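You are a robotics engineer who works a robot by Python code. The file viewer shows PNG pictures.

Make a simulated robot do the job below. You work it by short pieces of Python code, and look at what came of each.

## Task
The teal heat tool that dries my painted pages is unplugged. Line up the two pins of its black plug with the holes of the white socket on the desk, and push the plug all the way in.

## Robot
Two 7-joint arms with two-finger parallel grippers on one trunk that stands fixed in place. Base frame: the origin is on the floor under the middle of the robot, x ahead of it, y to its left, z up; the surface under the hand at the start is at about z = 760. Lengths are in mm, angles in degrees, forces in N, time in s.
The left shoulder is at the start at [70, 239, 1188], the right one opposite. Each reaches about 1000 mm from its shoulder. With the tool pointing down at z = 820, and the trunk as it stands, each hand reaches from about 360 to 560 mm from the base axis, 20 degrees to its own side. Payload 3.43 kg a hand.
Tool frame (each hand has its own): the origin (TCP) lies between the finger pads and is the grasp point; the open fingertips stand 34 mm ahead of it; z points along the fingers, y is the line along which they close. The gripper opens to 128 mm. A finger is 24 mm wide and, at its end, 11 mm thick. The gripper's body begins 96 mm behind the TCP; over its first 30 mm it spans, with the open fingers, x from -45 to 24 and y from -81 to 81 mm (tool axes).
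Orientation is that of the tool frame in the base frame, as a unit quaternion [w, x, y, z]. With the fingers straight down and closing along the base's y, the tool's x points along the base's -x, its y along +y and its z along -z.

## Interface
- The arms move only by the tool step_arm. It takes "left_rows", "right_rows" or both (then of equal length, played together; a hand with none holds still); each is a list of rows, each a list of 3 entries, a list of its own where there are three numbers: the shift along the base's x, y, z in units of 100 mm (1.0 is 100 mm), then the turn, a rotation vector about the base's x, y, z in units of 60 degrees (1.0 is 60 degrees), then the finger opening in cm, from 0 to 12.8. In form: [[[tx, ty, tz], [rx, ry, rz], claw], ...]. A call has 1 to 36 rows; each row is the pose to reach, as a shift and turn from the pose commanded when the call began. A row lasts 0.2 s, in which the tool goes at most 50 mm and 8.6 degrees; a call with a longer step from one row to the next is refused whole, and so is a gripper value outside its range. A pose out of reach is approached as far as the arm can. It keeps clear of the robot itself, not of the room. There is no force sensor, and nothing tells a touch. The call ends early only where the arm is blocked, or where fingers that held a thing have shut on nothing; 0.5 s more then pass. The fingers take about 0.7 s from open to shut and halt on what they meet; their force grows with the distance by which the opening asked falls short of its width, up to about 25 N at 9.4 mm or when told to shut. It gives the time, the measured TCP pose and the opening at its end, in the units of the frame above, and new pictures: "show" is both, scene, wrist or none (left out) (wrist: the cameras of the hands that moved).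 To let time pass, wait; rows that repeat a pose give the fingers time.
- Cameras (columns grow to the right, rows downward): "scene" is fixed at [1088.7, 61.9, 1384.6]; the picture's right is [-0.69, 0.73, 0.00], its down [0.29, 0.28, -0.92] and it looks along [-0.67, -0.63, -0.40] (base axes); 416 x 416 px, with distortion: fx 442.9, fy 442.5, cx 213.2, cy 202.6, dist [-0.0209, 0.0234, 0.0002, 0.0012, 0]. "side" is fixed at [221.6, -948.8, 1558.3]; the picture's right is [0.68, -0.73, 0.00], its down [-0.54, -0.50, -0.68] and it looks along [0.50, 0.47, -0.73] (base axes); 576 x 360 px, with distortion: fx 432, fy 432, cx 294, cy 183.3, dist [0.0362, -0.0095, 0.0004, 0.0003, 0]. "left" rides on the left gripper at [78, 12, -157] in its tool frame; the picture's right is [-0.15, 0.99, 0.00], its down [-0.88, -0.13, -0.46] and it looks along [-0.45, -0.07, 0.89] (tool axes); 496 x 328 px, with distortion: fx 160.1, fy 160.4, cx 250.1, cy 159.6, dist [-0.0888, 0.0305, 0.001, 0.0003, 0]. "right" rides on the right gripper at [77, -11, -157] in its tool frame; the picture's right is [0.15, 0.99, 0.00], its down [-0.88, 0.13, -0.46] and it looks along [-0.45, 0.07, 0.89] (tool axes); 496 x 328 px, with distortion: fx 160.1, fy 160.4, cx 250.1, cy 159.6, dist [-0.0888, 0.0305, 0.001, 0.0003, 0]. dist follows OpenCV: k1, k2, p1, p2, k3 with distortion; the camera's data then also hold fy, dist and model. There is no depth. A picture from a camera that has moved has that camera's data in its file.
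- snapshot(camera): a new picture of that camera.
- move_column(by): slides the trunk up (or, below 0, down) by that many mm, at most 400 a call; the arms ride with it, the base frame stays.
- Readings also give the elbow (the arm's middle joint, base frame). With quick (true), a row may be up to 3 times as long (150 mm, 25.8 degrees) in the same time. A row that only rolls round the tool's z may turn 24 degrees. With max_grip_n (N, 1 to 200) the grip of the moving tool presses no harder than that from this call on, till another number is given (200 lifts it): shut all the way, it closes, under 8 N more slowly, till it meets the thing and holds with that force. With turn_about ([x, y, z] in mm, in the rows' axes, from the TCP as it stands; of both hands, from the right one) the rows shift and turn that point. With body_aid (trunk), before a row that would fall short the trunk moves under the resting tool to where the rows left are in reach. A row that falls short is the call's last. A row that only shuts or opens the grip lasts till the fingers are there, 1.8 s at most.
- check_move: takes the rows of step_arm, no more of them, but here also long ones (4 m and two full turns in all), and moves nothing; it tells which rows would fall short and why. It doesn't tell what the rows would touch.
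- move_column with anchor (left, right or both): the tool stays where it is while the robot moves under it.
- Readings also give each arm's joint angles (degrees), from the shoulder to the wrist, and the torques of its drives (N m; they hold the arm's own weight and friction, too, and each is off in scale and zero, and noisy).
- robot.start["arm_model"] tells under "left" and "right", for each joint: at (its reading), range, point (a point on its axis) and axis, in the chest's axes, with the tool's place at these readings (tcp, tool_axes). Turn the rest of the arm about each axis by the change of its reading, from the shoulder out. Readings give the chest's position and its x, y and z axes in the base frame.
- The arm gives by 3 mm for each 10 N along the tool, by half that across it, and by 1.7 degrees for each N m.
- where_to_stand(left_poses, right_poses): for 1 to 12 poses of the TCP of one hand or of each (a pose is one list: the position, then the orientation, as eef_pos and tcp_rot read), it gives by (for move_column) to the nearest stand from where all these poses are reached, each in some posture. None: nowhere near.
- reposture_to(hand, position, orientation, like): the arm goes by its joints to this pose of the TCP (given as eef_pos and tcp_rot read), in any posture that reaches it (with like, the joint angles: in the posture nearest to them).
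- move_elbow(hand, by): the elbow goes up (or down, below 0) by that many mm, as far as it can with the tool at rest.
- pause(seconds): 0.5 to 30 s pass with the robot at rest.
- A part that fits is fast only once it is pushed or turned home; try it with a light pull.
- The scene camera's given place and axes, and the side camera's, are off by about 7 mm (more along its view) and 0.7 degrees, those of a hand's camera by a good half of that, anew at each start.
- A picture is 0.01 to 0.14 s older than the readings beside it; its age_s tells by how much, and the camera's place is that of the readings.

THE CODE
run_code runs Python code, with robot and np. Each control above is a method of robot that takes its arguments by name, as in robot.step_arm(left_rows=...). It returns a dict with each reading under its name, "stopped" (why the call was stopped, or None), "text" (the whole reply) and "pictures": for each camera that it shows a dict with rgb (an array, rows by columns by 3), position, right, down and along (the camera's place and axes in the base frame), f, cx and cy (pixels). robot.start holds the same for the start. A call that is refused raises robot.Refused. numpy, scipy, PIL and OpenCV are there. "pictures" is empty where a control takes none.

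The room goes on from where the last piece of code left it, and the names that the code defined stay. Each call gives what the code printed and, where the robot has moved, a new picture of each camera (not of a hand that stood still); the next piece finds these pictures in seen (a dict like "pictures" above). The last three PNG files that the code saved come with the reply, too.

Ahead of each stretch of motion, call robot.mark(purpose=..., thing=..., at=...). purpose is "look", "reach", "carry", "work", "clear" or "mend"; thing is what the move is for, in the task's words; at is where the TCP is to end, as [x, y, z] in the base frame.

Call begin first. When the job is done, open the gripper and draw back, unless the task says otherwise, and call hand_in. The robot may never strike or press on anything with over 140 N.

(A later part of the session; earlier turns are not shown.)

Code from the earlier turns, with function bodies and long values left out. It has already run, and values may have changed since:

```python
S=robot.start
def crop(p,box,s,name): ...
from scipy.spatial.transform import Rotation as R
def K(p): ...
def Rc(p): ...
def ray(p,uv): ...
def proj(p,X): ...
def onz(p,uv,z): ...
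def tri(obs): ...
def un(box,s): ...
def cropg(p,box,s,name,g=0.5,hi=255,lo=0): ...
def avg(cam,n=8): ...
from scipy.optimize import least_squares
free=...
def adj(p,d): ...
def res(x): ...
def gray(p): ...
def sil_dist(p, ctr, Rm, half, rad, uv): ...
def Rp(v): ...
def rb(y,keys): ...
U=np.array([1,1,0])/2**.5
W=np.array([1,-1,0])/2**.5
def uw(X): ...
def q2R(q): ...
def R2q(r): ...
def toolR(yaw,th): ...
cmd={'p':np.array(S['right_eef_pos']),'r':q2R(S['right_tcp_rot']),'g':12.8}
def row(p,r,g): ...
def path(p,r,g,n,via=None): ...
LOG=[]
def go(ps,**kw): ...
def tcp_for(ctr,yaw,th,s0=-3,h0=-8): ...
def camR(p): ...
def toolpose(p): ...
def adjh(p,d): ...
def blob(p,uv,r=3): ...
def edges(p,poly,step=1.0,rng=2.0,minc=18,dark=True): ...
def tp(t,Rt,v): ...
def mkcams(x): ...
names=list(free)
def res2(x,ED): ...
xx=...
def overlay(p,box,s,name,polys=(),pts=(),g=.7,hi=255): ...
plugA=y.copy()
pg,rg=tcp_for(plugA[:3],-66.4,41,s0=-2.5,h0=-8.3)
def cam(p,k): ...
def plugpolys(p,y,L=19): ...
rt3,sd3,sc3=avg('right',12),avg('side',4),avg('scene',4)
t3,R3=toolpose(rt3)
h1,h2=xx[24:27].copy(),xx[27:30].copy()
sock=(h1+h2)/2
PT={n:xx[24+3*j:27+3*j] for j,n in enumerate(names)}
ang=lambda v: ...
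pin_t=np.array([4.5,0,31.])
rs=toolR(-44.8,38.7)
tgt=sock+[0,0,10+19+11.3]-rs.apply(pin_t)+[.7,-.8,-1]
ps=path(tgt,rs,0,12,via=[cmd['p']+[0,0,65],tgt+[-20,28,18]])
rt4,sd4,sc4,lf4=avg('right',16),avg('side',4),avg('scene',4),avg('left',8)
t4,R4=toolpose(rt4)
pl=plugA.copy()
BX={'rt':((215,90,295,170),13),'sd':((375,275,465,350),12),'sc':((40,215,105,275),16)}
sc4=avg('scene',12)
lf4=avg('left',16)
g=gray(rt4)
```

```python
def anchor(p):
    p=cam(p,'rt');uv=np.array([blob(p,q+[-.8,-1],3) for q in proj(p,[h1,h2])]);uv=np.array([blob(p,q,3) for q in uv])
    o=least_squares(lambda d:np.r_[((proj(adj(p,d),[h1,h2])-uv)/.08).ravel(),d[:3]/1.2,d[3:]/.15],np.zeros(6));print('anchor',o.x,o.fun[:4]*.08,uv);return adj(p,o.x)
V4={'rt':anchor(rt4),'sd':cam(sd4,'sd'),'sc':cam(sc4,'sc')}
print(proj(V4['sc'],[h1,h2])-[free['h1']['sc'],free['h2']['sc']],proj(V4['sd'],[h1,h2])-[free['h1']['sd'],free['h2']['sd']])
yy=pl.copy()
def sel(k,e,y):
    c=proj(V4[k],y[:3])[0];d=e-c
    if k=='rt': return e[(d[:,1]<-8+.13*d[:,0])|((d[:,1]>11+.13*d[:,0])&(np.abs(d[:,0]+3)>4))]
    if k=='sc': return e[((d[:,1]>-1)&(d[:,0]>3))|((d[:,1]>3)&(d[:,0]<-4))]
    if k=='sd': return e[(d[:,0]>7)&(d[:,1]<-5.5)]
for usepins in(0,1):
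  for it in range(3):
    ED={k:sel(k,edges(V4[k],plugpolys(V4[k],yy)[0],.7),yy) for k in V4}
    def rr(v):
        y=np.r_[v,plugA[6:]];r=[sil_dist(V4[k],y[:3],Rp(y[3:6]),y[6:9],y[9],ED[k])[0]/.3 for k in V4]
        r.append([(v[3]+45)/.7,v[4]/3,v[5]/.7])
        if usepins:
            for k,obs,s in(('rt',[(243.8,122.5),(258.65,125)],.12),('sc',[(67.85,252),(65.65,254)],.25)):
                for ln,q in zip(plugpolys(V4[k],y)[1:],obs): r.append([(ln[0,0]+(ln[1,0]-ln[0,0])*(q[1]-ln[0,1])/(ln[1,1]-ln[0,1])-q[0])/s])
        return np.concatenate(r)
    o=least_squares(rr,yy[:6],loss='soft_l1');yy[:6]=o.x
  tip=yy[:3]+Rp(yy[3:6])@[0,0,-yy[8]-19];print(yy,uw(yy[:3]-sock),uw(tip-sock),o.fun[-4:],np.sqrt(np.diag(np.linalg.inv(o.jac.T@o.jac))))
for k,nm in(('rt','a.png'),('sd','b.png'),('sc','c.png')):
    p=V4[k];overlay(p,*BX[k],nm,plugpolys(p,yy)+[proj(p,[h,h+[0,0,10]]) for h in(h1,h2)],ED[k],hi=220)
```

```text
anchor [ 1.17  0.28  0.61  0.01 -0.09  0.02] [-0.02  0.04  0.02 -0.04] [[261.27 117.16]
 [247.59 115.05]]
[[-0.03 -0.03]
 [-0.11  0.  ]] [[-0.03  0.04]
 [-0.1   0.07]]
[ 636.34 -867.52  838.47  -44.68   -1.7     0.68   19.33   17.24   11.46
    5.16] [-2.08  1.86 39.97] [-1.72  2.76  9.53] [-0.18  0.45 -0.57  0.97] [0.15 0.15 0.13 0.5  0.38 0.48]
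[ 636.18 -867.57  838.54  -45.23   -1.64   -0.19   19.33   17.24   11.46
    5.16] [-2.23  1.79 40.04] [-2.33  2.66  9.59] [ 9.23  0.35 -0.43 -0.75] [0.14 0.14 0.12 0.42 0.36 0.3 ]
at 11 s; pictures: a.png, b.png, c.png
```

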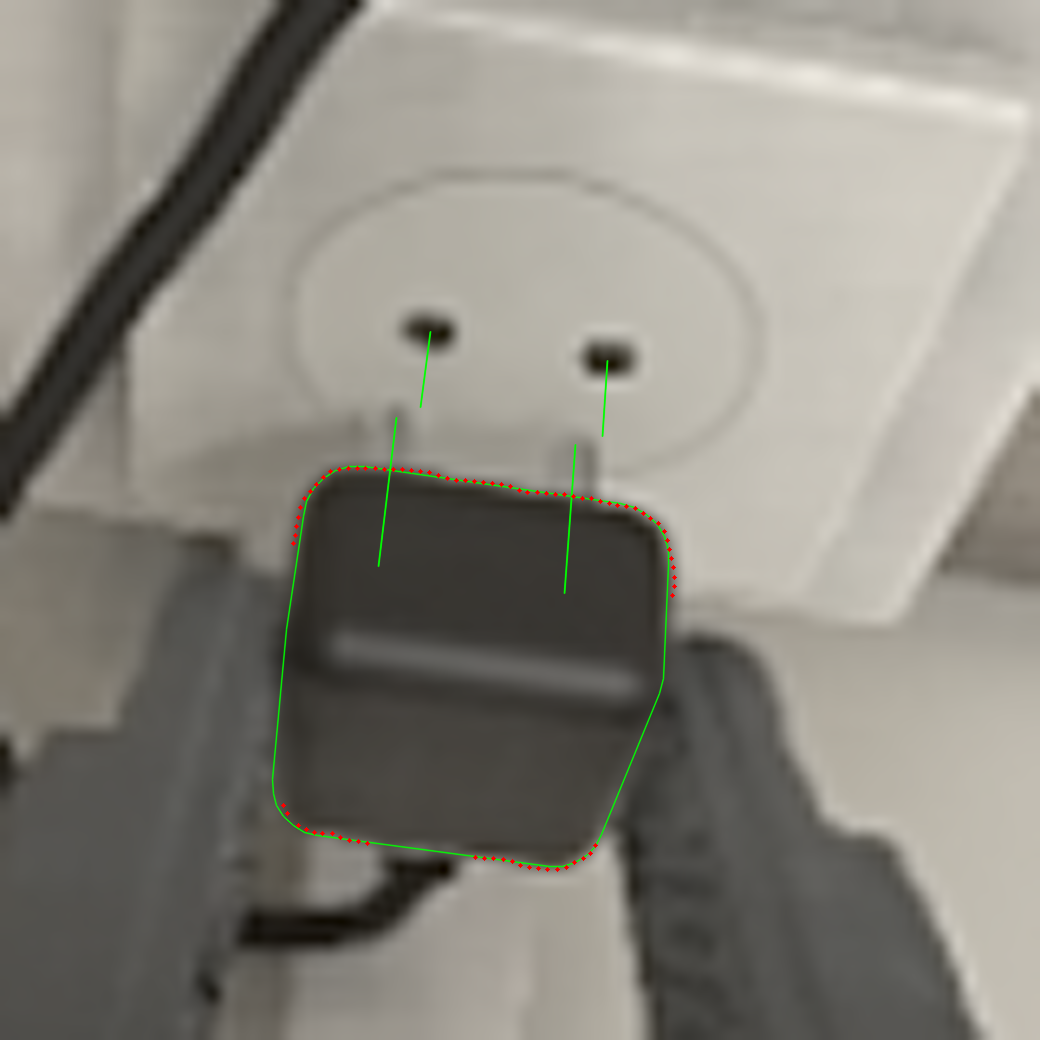

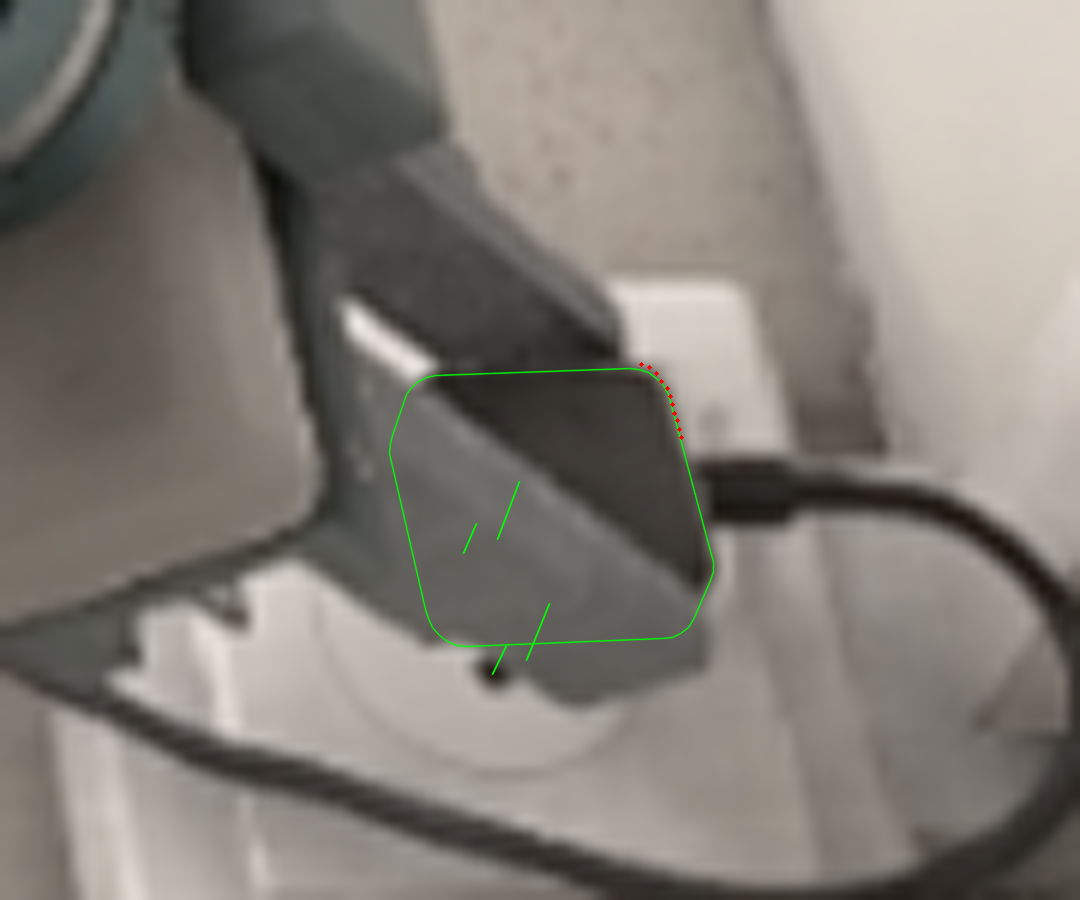

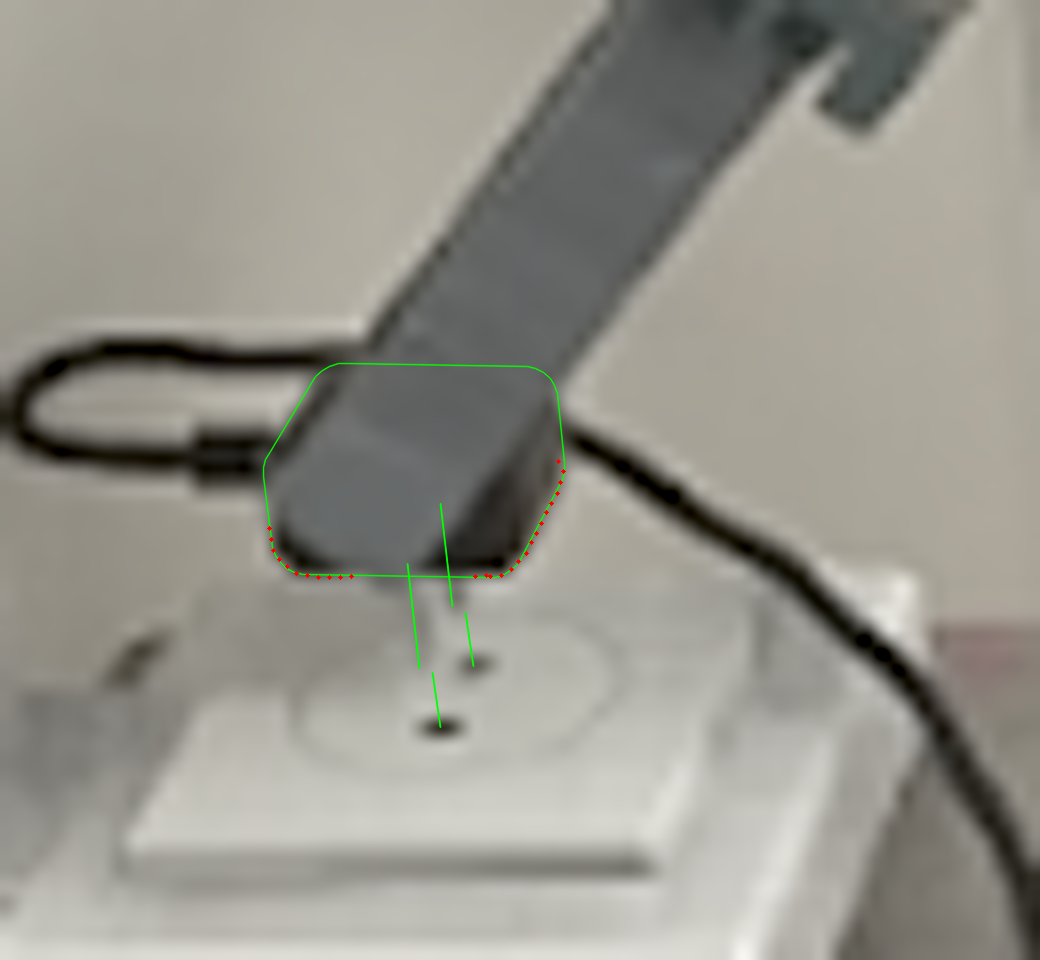

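```python
tip_t=pin_t+rs.inv().apply([0,0,-30.4])
rs2=toolR(-44.9,37.5)
tgt=cmd['p']+rs.apply(tip_t)-rs2.apply(tip_t)+2.2*U-2.5*W+[0,0,-7]
robot.mark(purpose='carry',thing='black plug',at=[float(v) for v in tgt])
o5=go(path(tgt,rs2,0,4))
rt5,sd5,sc5=avg('right',16),avg('side',4),avg('scene',10)
cropg(rt5,(235,105,275,135),28,'a.png',1,170,20);cropg(sc5,(52,238,82,266),34,'b.png',1,165,30)
def dump(p,c0,c1,r0,r1):
    g=gray(p);print('   ',' '.join('%3d'%q for q in range(c0,c1)))
    for v in range(r0,r1):print(v,' '.join('%3d'%q for q in g[v,c0:c1]))
dump(rt5,240,266,115,128);dump(sc5,61,73,251,263)
```

```text
stopped None t 11.9 pos [626.2, -852.5, 858.2] err [-0.4  -0.65  0.07] rot err [-0.05 -0.09 -0.04] gap 35.0
[-65.1, 122.1, 4.6, 61.8, 104.5, -14.9, 52.2] [21.33, 12.03, 3.15, -7.01, -0.21, 0.49, 0.06] [5.2, -2.5, 1187.9]
    240 241 242 243 244 245 246 247 248 249 250 251 252 253 254 255 256 257 258 259 260 261 262 263 264 265
115 121 122 121 119 120 121 122 123 123 123 123 124 125 126 128 128 129 129 131 132 133 134 134 135 137 141
116 120 120 120 119 119 120 121 122 122 122 122 123 123 124 126 127 127 128 130 132 132 133 133 135 137 139
117 119 119 119 118 117 118 119 120 121 120 120 122 122 123 125 126 127 128 129 130 131 132 133 135 137 138
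118 117 116 116 116 117 119 121 121 121 119 119 120 120 122 124 126 127 128 128 128 129 131 133 134 136 138
119 115 115 116 120 121 125 127 124 122 118 117 119 120 122 124 126 126 127 127 126 127 130 132 134 136 137
120 113 113 115 109  48  23  22  52 108 116 115 118 120 122 124 125 125 126 126 127 127 130 131 133 135 137
121 109 106 103 104  62  64  46  29  88 116 114 116 119 121 122 124 126 126 116 107 115 131 133 132 134 136
122  88  83  82  99  85  67  79  90 109 114 111 112 115 115 116 116 118  99  59  31  39  90 132 131 132 134
123  81  80  79  86  86  69  83 110 112 107 107 106 107 105 104 102 101  72  66  56  36  45 128 131 130 133
124  78  79  80  85  88  71  83 102 103 100  99  98  99  99  97  98  99  89  87  70  74  95 129 128 129 132
125  82  78  75  77  83  70  87  98  97  97  98  98  98  99  97  98  98  88  85  68  81 124 127 126 128 131
126  43  32  32  32  34  33  43  54  63  84  94  98 102 103 103 102 100  90  86  70  81 126 126 126 128 130
127  20  20  22  23  22  21  23  23  24  27  29  31  39  51  63  83  97  90  90  77  88 131 128 130 130 131
     61  62  63  64  65  66  67  68  69  70  71  72
251  60  60  61  62  62  61  63  56  25  12  16  19
252  40  53  58  60  62  62  61  35   8  10  11  10
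253  39  47  54  58  57  58  68  49  31  44  59  61
254  82  80  77  71  66  71  95  91  53  74 113 114
255  79  79  77  85  86  83  95  98  58  71 115 111
256  78  86  86  82  84  78  94  84  39  62 110 115
257  90  90  88  84  84  88  94  88  93 109 118 118
258 103 101  97  91  93  89  96  82 113 119 120 121
259 113 109 106 103 105 102  93  85 125 121 121 125
260 125 124 125 125 123  64  17  50 122 125 128 131
261 130 130 129 128 130 120 120 134 134 131 131 131
262 123 129 131 131 133 136 138 137 130 126 127 130
at 12 s; pictures: scene, right, side, a.png, b.png
```

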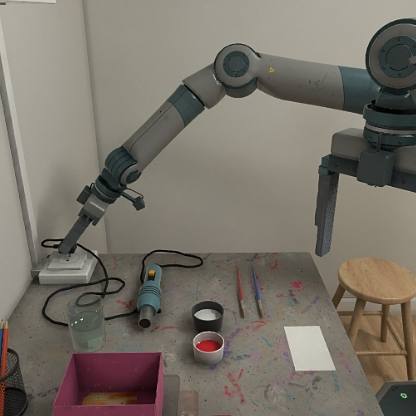

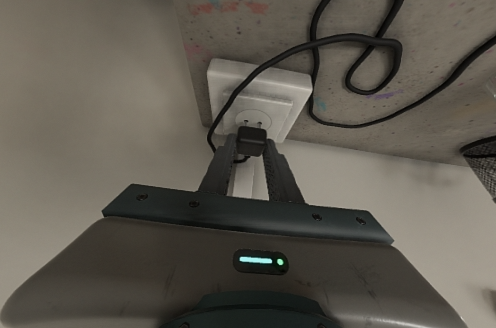

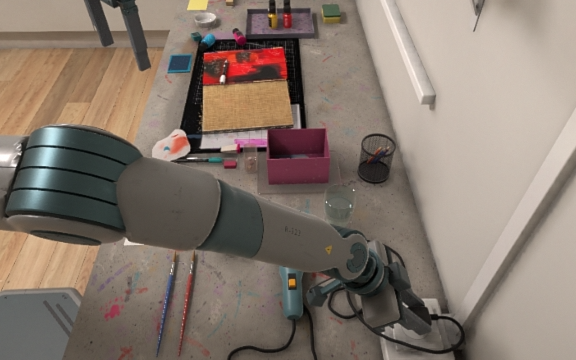

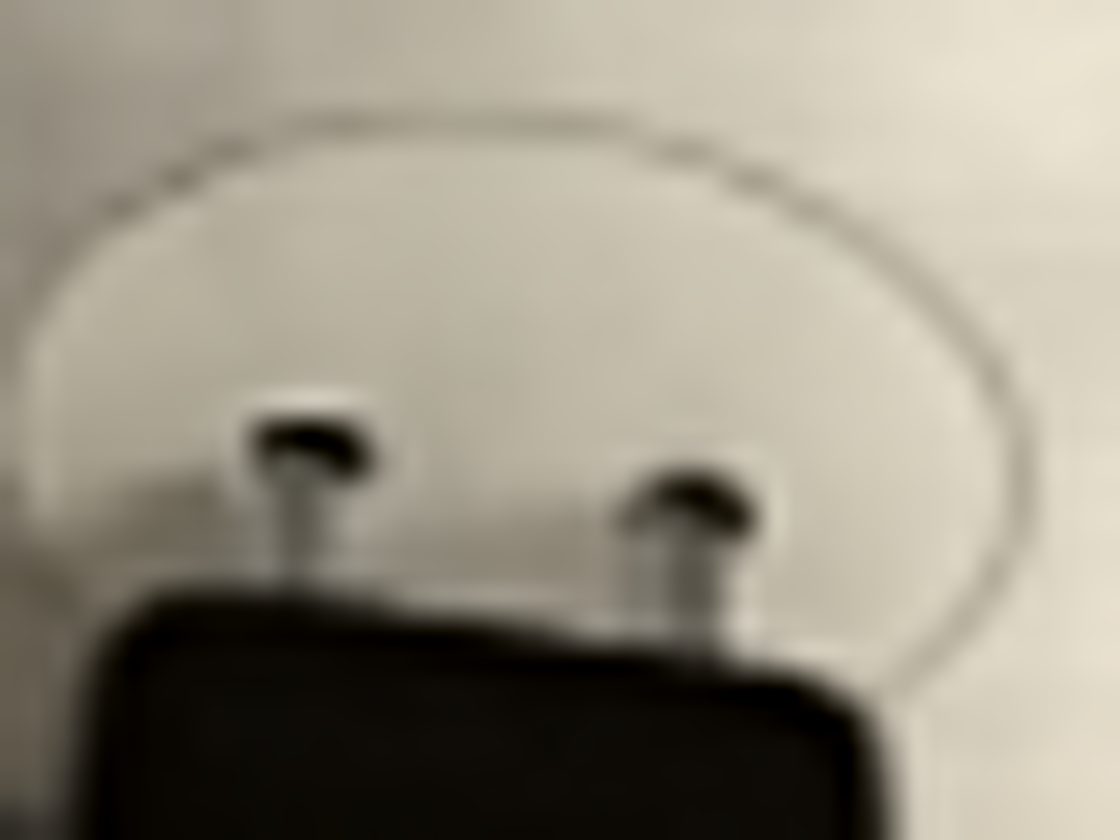

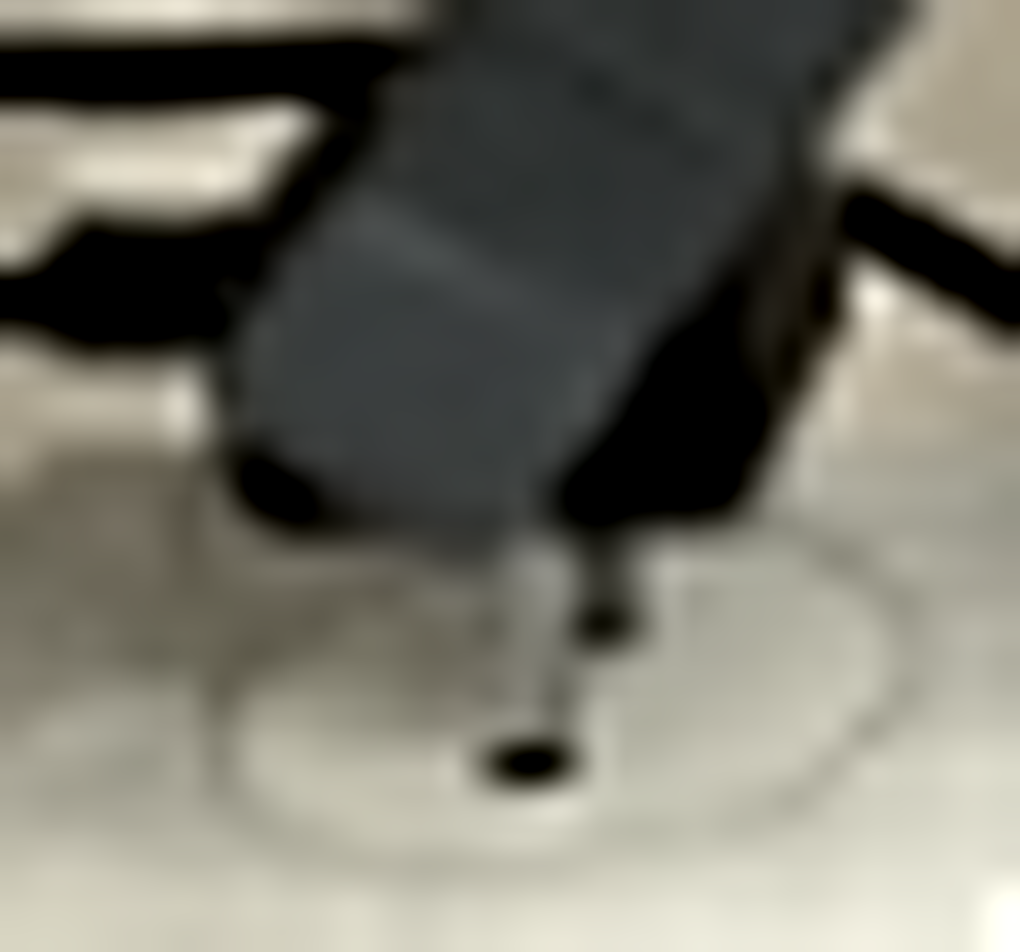

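```python
def anchor2(p,uv):
    p=cam(p,'rt');uv=np.array(uv)
    o=least_squares(lambda d:np.r_[((proj(adj(p,d),[h1,h2])-uv)/.12).ravel(),d[:3]/1.2,d[3:]/.15],np.zeros(6));print('anchor',o.x,o.fun[:4]*.12);return adj(p,o.x)
def fitplug(yy):
    yy=yy.copy()
    for it in range(3):
        ED={k:sel(k,edges(V4[k],plugpolys(V4[k],yy)[0],.7),yy) for k in V4}
        def rr(v):
            y=np.r_[v,plugA[6:]];r=[sil_dist(V4[k],y[:3],Rp(y[3:6]),y[6:9],y[9],ED[k])[0]/.3 for k in V4 if len(ED[k])]
            r.append([(v[3]+45)/.5,v[4]/3,v[5]/.3]);return np.concatenate(r)
        yy[:6]=least_squares(rr,yy[:6],loss='soft_l1').x
    tip=yy[:3]+Rp(yy[3:6])@[0,0,-yy[8]-19];print(yy[:6],'centre',uw(yy[:3]-sock),'tip',uw(tip-sock))
    for k,nm in(('rt','a.png'),('sd','b.png'),('sc','c.png')):
        p=V4[k];overlay(p,*BX[k],nm,plugpolys(p,yy),np.r_[ED[k].reshape(-1,2),proj(p,[h1,h2])],hi=220)
    return yy
V4={'rt':anchor2(rt5,[(259.3,122.6),(245.55,120.5)]),'sd':cam(sd5,'sd'),'sc':cam(sc5,'sc')}
y5=yy.copy();y5[:3]=sock+[0,0,33];y5=fitplug(y5)
print(free['h1']['sc'],free['h2']['sc'])
```

```text
anchor [ 0.03 -0.5   0.03 -0.02 -0.01 -0.02] [-0.05  0.01  0.04 -0.01]
[ 635.12 -864.    831.78  -45.17    0.17    0.4 ] centre [-0.46 -1.48 33.28] tip [-0.25 -1.58  2.82]
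[ 67.08 260.  ] [ 69.18 256.15]
at 12 s; pictures: a.png, b.png, c.png
```

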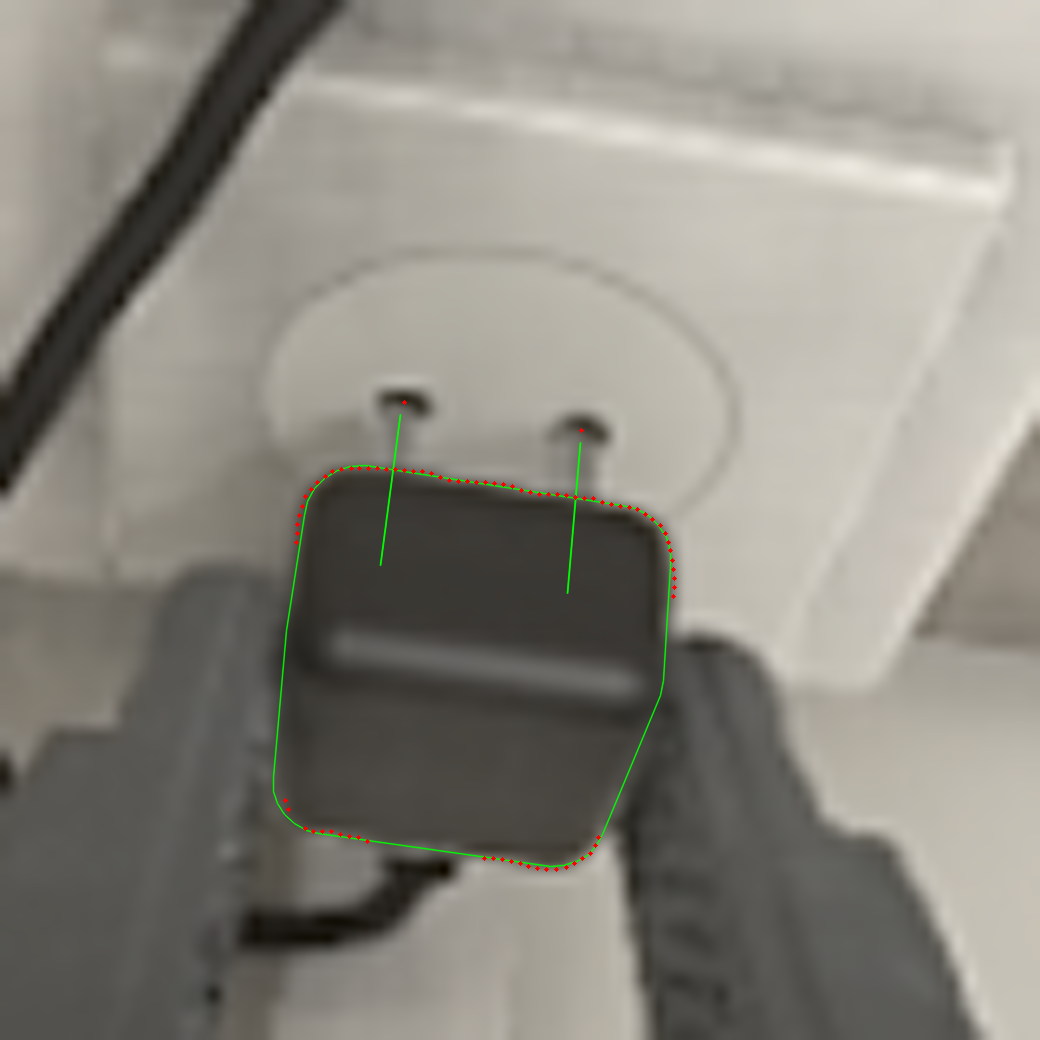

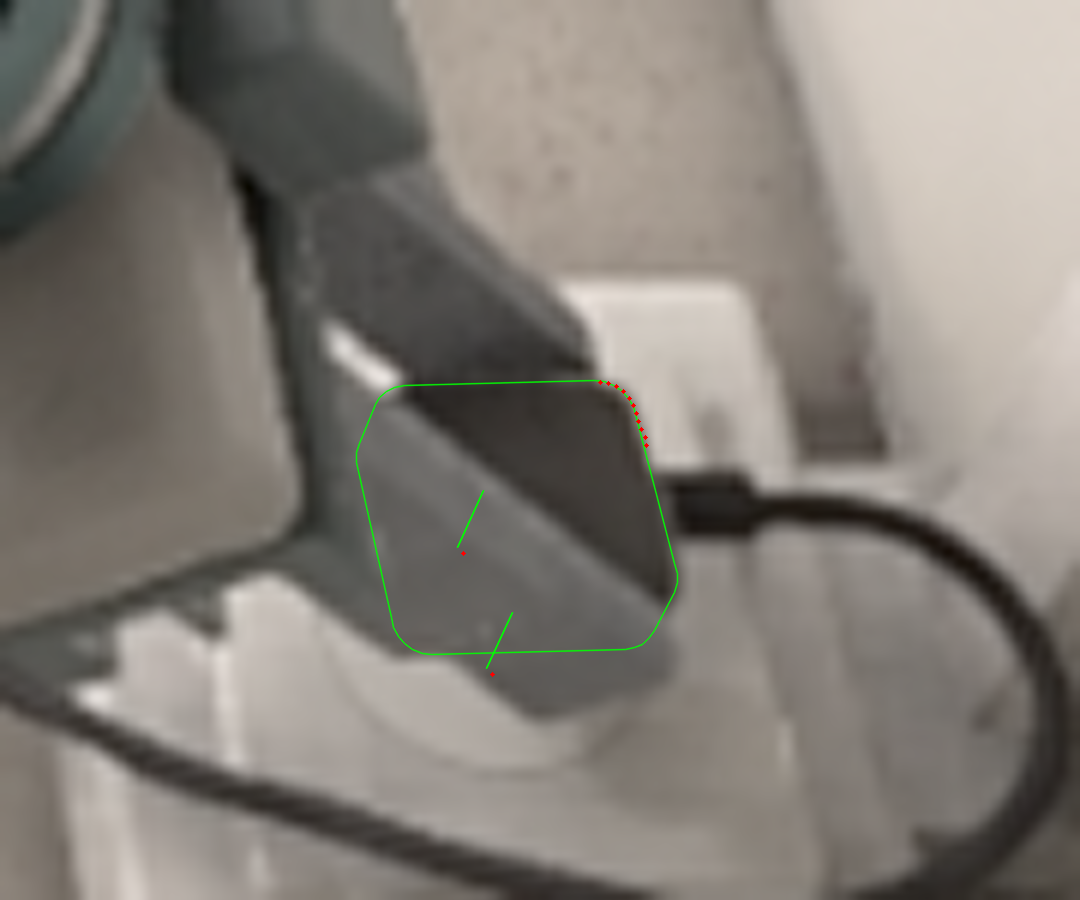

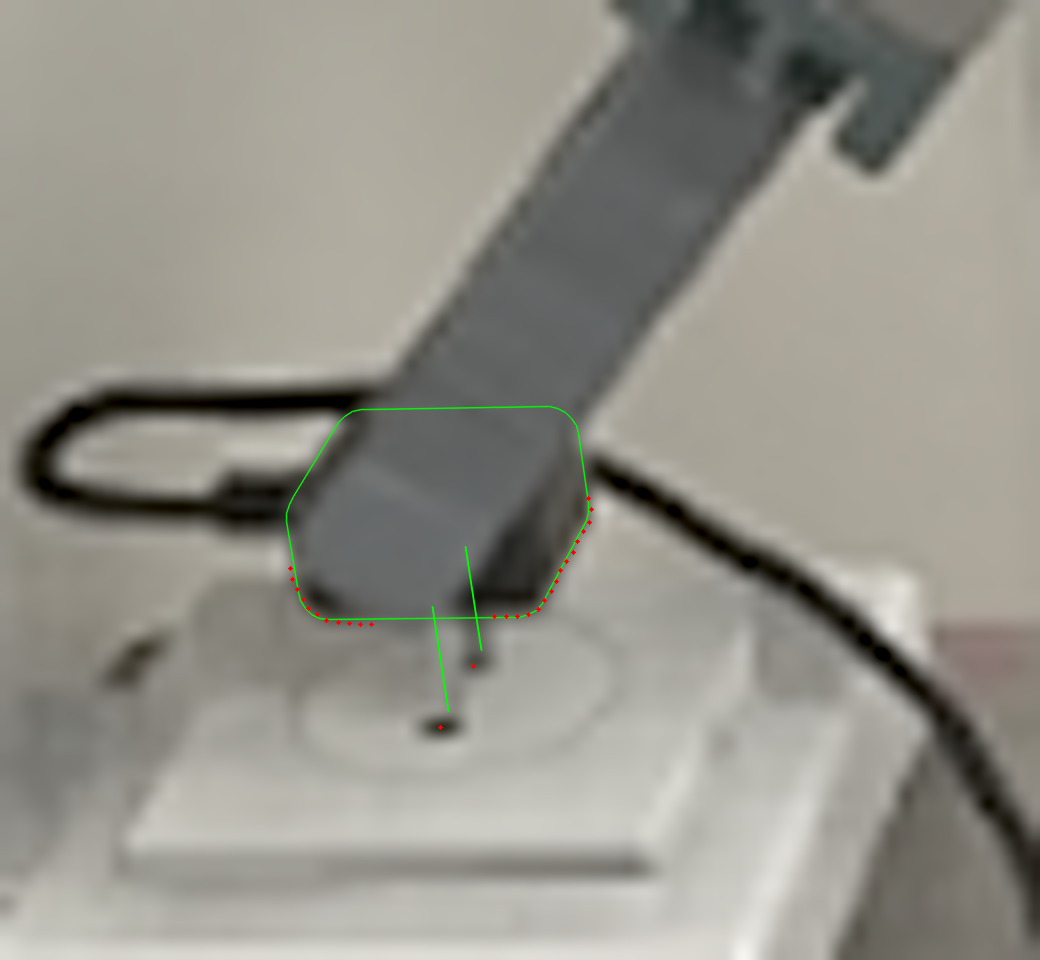

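```python
p0=cmd['p']+.5*U+1.2*W
tgt=p0+[0,0,-8]
robot.mark(purpose='work',thing='black plug',at=[float(v) for v in tgt])
o6=go([(p0+[0,0,-d],rs2,0) for d in(.5,1.5,3,5.5,8)])
rt6,sd6,sc6=avg('right',16),avg('side',4),avg('scene',10)
V4={'rt':cam(rt6,'rt'),'sd':cam(sd6,'sd'),'sc':cam(sc6,'sc')}
y6=y5.copy();y6[:3]=sock+[0,0,27];y6=fitplug(y6)
cropg(rt6,(230,105,280,145),22,'a.png',1,170,10);cropg(sc6,(52,238,82,266),34,'b.png',1,165,10)
```

```text
stopped None t 13.0 pos [624.8, -851.1, 857.1] err [-3.    1.25  6.97] rot err [-0.05 -0.09 -0.04] gap 35.0
[-65.3, 125.2, -1.3, 61.9, 114.4, -11.2, 47.6] [21.04, 12.47, 1.9, -7.57, -0.25, 0.57, -0.02] [5.1, -3.2, 1188.1]
[ 634.7  -863.64  829.37  -45.09   -0.84    0.49] centre [-0.5  -2.04 30.88] tip [-0.24 -1.59  0.42]
at 13 s; pictures: scene, side, c.png, a.png, b.png
```

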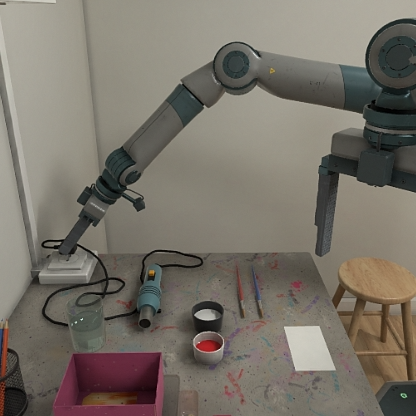

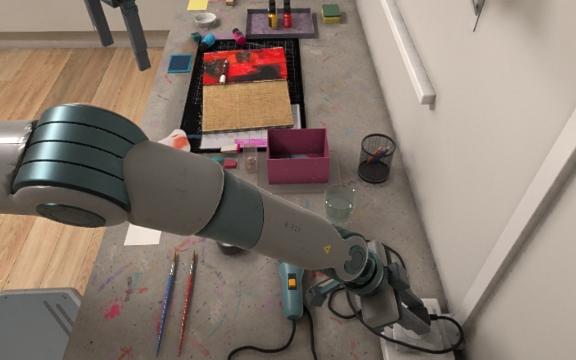

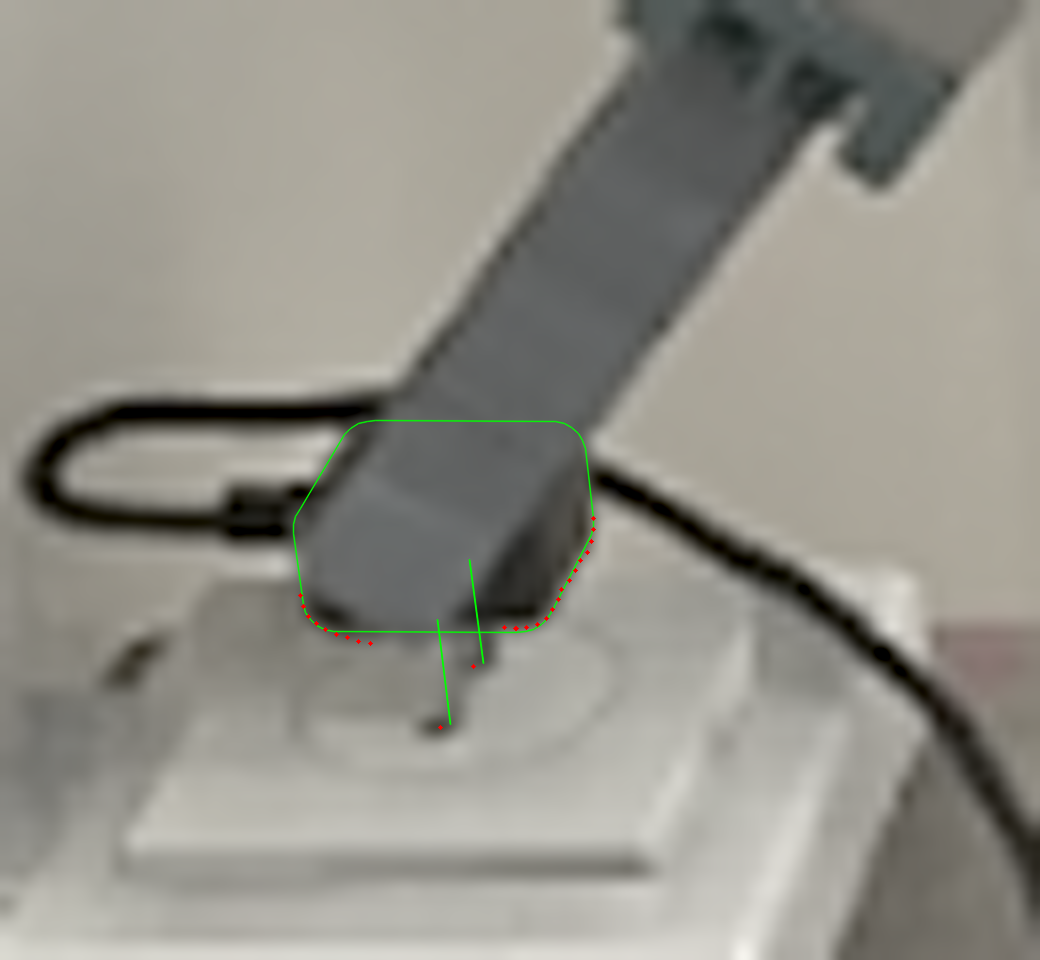

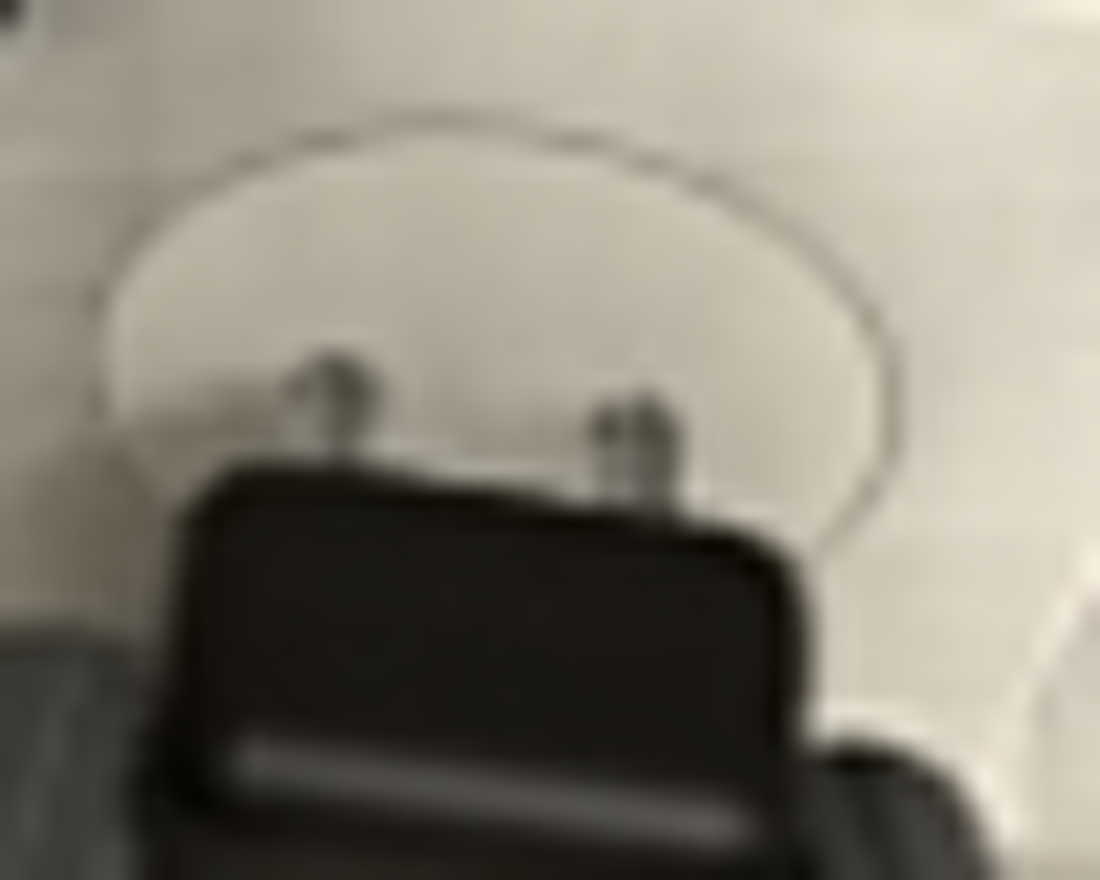

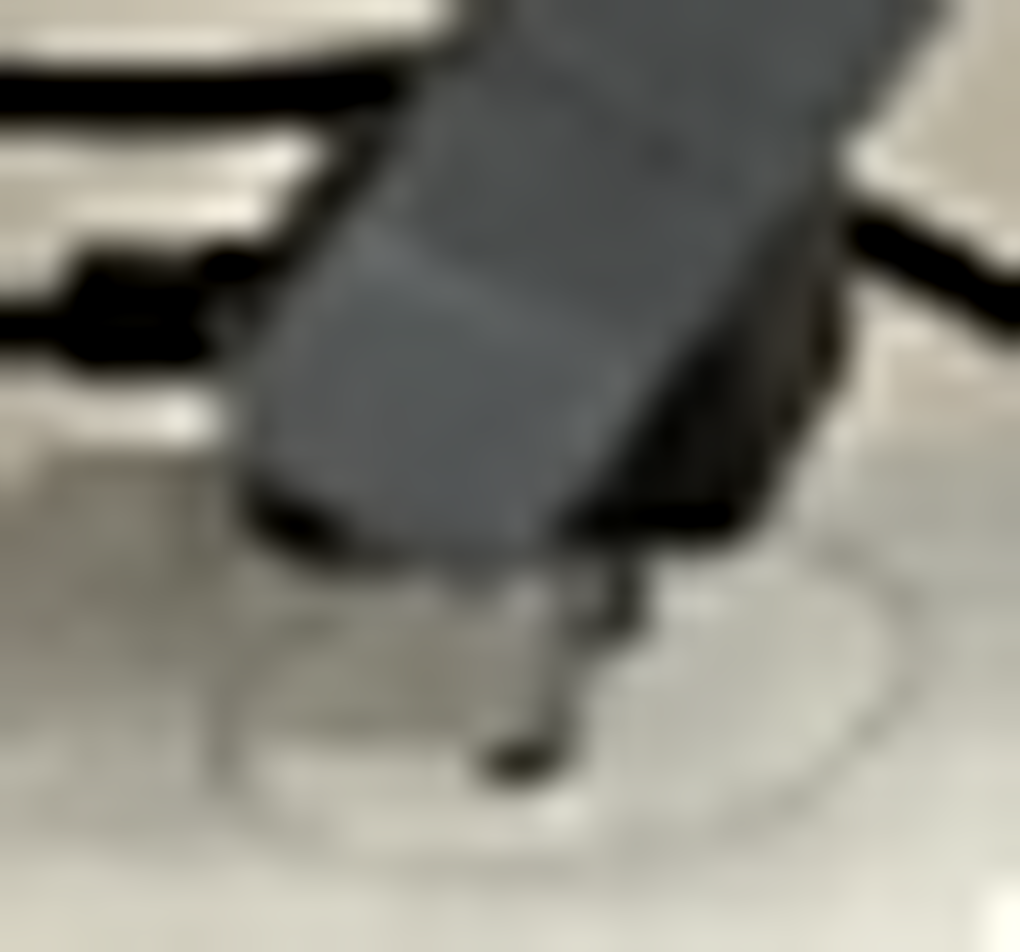

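```python
AM=S['arm_model']['right']
def fk(o):
    q=o['right_joint angles'];Rm=np.eye(3);t=np.zeros(3);ax=[];pt=[]
    for i in range(7):
        a_=Rm@np.array(AM['axis'][i]);p_=Rm@np.array(AM['point'][i])+t;ax.append(a_);pt.append(p_)
        r=R.from_rotvec(a_/np.linalg.norm(a_)*np.radians(q[i]-AM['at'][i])).as_matrix();Rm=r@Rm;t=r@(t-p_)+p_
    X=Rm@np.array(AM['tcp'])+t;Jm=np.array([np.cross(a_,X-p_)/1000 for a_,p_ in zip(ax,pt)])
    return X,Jm
for o in LOG:
    X,Jm=fk(o);print(o['t'],X,np.array(o['chest position'])+np.array(o['chest axes']).T@X,o['right_eef_pos'],o['right_tcp_rot'],o['right_elbow']);print('   Jz',Jm[:,2],o['right_joint torques'])
print(o6['text']);print(toolpose(rt5)[0],toolpose(rt6)[0])
dump(rt6,240,266,117,128);dump(sc6,61,73,251,263)
```

```text
4.2 [ 543.87 -726.96 -310.88] [ 547.36 -728.45  873.11] [548.7, -730.8, 866.4] [0.291, 0.513, 0.784, -0.192] [225.1, -629.4, 1265.6]
   Jz [ 0.48  0.29  0.29 -0.17 -0.12 -0.07 -0.  ] [17.39, 14.58, 7.34, -2.36, -0.75, -0.33, 0.08]
6.1 [ 561.82 -758.64 -362.23] [ 565.33 -760.    822.  ] [568.2, -761.9, 817.5] [0.29, 0.515, 0.783, -0.193] [268.1, -615.4, 1244.0]
   Jz [ 0.5   0.22  0.22 -0.23 -0.1  -0.08 -0.  ] [18.23, 10.89, 5.94, -3.73, -0.63, -0.27, 0.08]
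7.2 [ 563.19 -758.83 -363.11] [ 566.41 -759.94  821.58] [568.5, -762.7, 816.5] [0.291, 0.515, 0.783, -0.193] [273.8, -614.8, 1245.8]
   Jz [ 0.5   0.22  0.22 -0.23 -0.1  -0.08 -0.  ] [17.43, 10.21, 5.77, -3.54, -0.35, 0.04, 0.06]
10.7 [ 619.13 -850.38 -312.97] [ 622.98 -852.07  870.4 ] [626.3, -855.3, 865.4] [0.304, 0.361, 0.873, -0.127] [277.1, -611.8, 1246.5]
   Jz [ 0.55  0.26  0.22 -0.33 -0.04  0.08 -0.  ] [20.13, 11.43, 4.24, -6.52, -0.47, 0.33, 0.0]
11.9 [ 618.09 -848.34 -319.07] [ 621.92 -849.94  863.8 ] [626.2, -852.5, 858.2] [0.298, 0.362, 0.875, -0.123] [291.2, -600.3, 1254.6]
   Jz [ 0.55  0.26  0.17 -0.36 -0.03  0.09 -0.  ] [21.33, 12.03, 3.15, -7.01, -0.21, 0.49, 0.06]
13.0 [ 618.18 -847.04 -321.73] [ 621.87 -849.37  861.37] [624.8, -851.1, 857.1] [0.298, 0.362, 0.875, -0.123] [306.7, -589.8, 1261.4]
   Jz [ 0.55  0.26  0.13 -0.38 -0.02  0.1  -0.  ] [21.04, 12.47, 1.9, -7.57, -0.25, 0.57, -0.02]
t: 13.0
left_eef_pos: [593.6, -119.7, 1101.6]
left_tcp_rot: [-0.001, 0.0, 1.0, 0.001]
left_finger_gap: 127.9
left_joint angles: [103.8, -0.6, -85.9, 75.8, -77.6, 97.0, -102.4]
left_joint torques: [28.47, 2.96, 5.84, -2.06, 0.13, -0.1, 0.06]
left_elbow: [485.8, 201.4, 1290.3]
right_eef_pos: [624.8, -851.1, 857.1]
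right_tcp_rot: [0.298, 0.362, 0.875, -0.123]
right_finger_gap: 35.0
right_joint angles: [-65.3, 125.2, -1.3, 61.9, 114.4, -11.2, 47.6]
right_joint torques: [21.04, 12.47, 1.9, -7.57, -0.25, 0.57, -0.02]
right_elbow: [306.7, -589.8, 1261.4]
right hand out of reach, approached as far as the arm can: row 4 (row 4: joint 1 at its end (1 is at the shoulder); short by 4.0 mm and 0.0 degrees)
right joints allow a turn about the tool's z of: [130.0, -220.0]
trunk travel left (down, up): [-668.0, 272.0]
chest position: [5.1, -3.2, 1188.1]
chest axes: [[1.0, 0.0, -0.0044], [0.0, 1.0, 0.0027], [0.0044, -0.0027, 1.0]]
[ 624.47 -852.2   859.02] [ 622.96 -851.55  857.56]
    240 241 242 243 244 245 246 247 248 249 250 251 252 253 254 255 256 257 258 259 260 261 262 263 264 265
117 119 117 116 115 116 116 117 117 116 117 117 118 118 120 121 121 121 122 123 125 125 126 127 128 130 133
118 116 115 114 114 114 115 116 116 115 115 116 116 117 118 119 120 120 121 122 123 124 124 125 128 129 131
119 115 114 115 115 115 116 116 115 114 113 114 115 116 117 118 118 118 119 120 121 122 123 125 128 130 131
120 113 113 115 115 112 113 115 115 113 112 113 114 115 115 117 118 118 118 118 121 120 122 123 126 128 130
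121 109 110 110 101  79  69  90 110 112 110 109 112 114 116 118 119 118 116 118 121 120 121 123 125 127 129
122  93  92  90  72  72  55  65  93 109 108 107 110 113 114 115 117 118 118 115 109 121 122 123 124 126 128
123  82  81  83  80  78  61  66  92 105 105 104 105 108 109 107 109 108  86  85  71 100 120 122 123 124 126
124  75  76  79  88  79  64  76 100 105 104 102 101 102 103 100 100  89  58  67  56  72 114 121 121 122 125
125  77  73  73  78  77  64  83 104 107 107 105  99 100  99  99  98  94  77  75  63  69 113 120 120 121 125
126  41  31  30  32  33  31  41  54  66  84  98 103 104 105 103 102 102  81  76  64  73 119 120 120 121 124
127  20  20  21  21  22  21  21  22  22  26  28  30  36  48  58  79  93  78  79  64  77 124 122 124 124 125
     61  62  63  64  65  66  67  68  69  70  71  72
251  63  63  62  61  61  62  62  63  57  25  15  20
252  56  62  60  61  61  63  63  57  33  18  16  19
253  20  47  57  58  59  61  63  36  15  13  12  10
254  36  42  47  56  53  56  60  51  47  39  77  83
255  78  79  81  85  71  74  93  71  64  41 109 125
256  78  87  88  85  86  89  88  66  50  53 106 119
257  90  89  86  84  86  88  84  72  80 108 120 119
258  92  91  89  85  86  88  82  71 102 115 118 119
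259  92  89  91  90  89  91  73  65 106 118 118 120
260 118 117 116 113 108  59  36  73 116 121 122 124
261 121 124 122 121 120 111 111 133 129 125 125 127
262 118 127 130 128 129 131 130 133 126 119 119 121
at 13 s; pictures: none, as the robot has not moved
```

```python
def fkq(q):
    Rm=np.eye(3);t=np.zeros(3);pt=[]
    for i in range(7):
        a_=Rm@np.array(AM['axis'][i]);p_=Rm@np.array(AM['point'][i])+t;pt.append(p_)
        r=R.from_rotvec(a_/np.linalg.norm(a_)*np.radians(q[i]-AM['at'][i])).as_matrix();Rm=r@Rm;t=r@(t-p_)+p_
    return Rm@np.array(AM['tcp'])+t,Rm,pt
q6=np.array(o6['right_joint angles']);X6,Rm6,_=fkq(q6)
for dz in(0,60,100,150):
    for j3 in(-15,0,15,30):
        def f(q):
            X,Rm,_=fkq(q);return np.r_[X-X6-[0,0,dz-28],np.degrees(R.from_matrix(Rm@Rm6.T).as_rotvec())*3,q[2]-j3]
        o=least_squares(f,q6);print(dz,o.x.round(1),round(o.cost,2),fkq(o.x)[2][3][2]+1188-dz)
print(robot.check_move(right_rows=[[[0,0,0],[0,0,0],0],[[0,0,-.05],[0,0,0],0],[[0,0,-.28],[0,0,0],0]])['text'])
print(robot.where_to_stand(right_poses=[[626,-853,865]+R2q(rs2),[627,-854,828]+R2q(rs2)])['text'])
```

```text
0 [-72.2 133.7 -15.   59.8 216.6  -5.7 -37.8] 0.0 1249.456930047127
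0 [-70.6 125.9  -0.   59.8 117.4  -8.8  46.7] 0.0 1243.4302009112537
0 [-72.2 119.3  15.   59.8  94.5 -16.9  57.1] 0.0 1226.9782015484582
0 [-76.7 114.3  30.   59.8  84.5 -23.6  57. ] 0.0 1207.0154543396998
60 [-61.4 131.8 -15.   63.8 160.7  -7.7  11.2] 0.0 1236.8467619736714
60 [-59.5 123.2   0.   63.8 108.2 -15.9  49.3] 0.0 1221.573100192093
60 [-61.3 116.2  15.   63.8  91.7 -24.6  53.7] 0.0 1197.2567680539212
60 [-66.5 111.2  30.   63.8  82.9 -31.4  53. ] 0.0 1172.4283250074539
100 [-54.7 130.8 -15.   65.4 144.1 -11.4  24. ] 0.0 1222.9870864484294
100 [-52.8 121.9  -0.   65.5 106.2 -20.8  47.6] 0.0 1201.7742597186743
100 [-54.7 114.8  15.   65.5  91.2 -29.8  50.8] 0.0 1173.040639322226
100 [-60.2 109.8  30.   65.5  82.7 -36.6  50.1] 0.0 1145.8277031243567
150 [-47.4 130.2 -15.   66.4 135.8 -16.9  28.4] 0.0 1200.4799131709465
150 [-45.3 121.2   0.   66.4 105.9 -26.9  44.3] 0.0 1173.176593075574
150 [-47.4 113.9  15.   66.4  91.6 -35.9  47. ] 0.0 1140.319097019254
150 [-53.  109.   30.   66.4  83.2 -42.7  46.5] 0.0 1110.9876606161408
right hand would fall short: row 2, 3 (row 2: joint 1 at its end (1 is at the shoulder); short by 4.0 mm and 0.0 degrees; another posture of the arm reaches the last pose; with body_aid the robot looks for a place from which the rows are in reach)
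by: -100.0
at 13 s; pictures: scene, side
```

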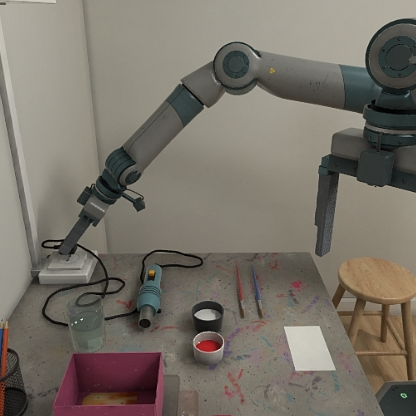

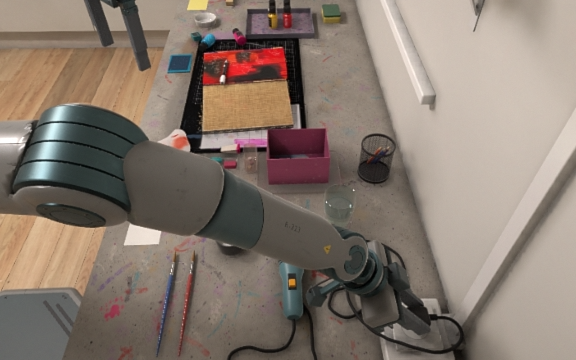

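```python
cmd['p']=np.array([626.2,-851.6,856.0])
robot.mark(purpose='mend',thing='black plug',at=[626.2,-851.6,864.0])
o7=go(path(cmd['p']+[0,0,8],rs2,0,2))
print([l for l in o7['text'].split('\n') if 'reach' in l])
o8=robot.move_column(by=-100,anchor='right');print(o8['text'])
rt8,sd8,sc8=avg('right',16),avg('side',4),avg('scene',10)
t8,R8=toolpose(rt8)
V4={'rt':anchor(rt8),'sd':cam(sd8,'sd'),'sc':cam(sc8,'sc')}
y8=y5.copy();y8[:3]=t8+R8@pin_t;y8=fitplug(y8)
print(robot.check_move(right_rows=[[[0,0,-d/100],[0,0,0],0] for d in range(3,45,3)])['text'])
```

```text
stopped None t 13.8 pos [626.0, -851.1, 865.1] err [-0.2  0.5  1.1] rot err [ 0.05 -0.13 -0.01] gap 35.0
[-63.9, 125.1, -1.7, 62.5, 114.1, -11.8, 47.6] [21.69, 11.2, 2.21, -7.55, -0.29, 0.4, 0.01] [5.0, -3.2, 1188.1]
[]
t: 16.0
left_eef_pos: [592.9, -119.7, 1000.7]
left_tcp_rot: [-0.001, 0.0, 1.0, 0.001]
left_finger_gap: 127.9
left_joint angles: [103.7, -0.7, -85.9, 75.6, -77.7, 97.0, -102.5]
left_joint torques: [28.04, 2.88, 5.77, -1.76, 0.13, -0.12, 0.13]
left_elbow: [485.6, 200.6, 1190.4]
right_eef_pos: [625.7, -851.0, 865.4]
right_tcp_rot: [0.298, 0.362, 0.875, -0.123]
right_finger_gap: 35.0
right_joint angles: [-47.5, 124.7, -6.0, 66.5, 114.5, -21.0, 42.1]
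right_joint torques: [19.82, 18.03, 4.32, -7.34, -0.31, 0.74, 0.07]
right_elbow: [270.2, -592.9, 1226.6]
trunk travel left (down, up): [-568.0, 372.0]
chest position: [5.2, -2.7, 1088.8]
chest axes: [[1.0, 0.0, -0.0042], [0.0, 1.0, 0.0028], [0.0042, -0.0028, 1.0]]
anchor [-0.86  0.22 -0.92  0.05  0.06 -0.03] [-0.    0.02  0.   -0.02] [[258.14 120.18]
 [244.74 118.12]]
[ 635.43 -862.05  836.85  -45.11   -0.85    0.42] centre [ 1.14 -2.65 38.35] tip [ 1.36 -2.2   7.89]
every row is in reach
at 16 s; pictures: scene, right, left, side, a.png, b.png, c.png
```

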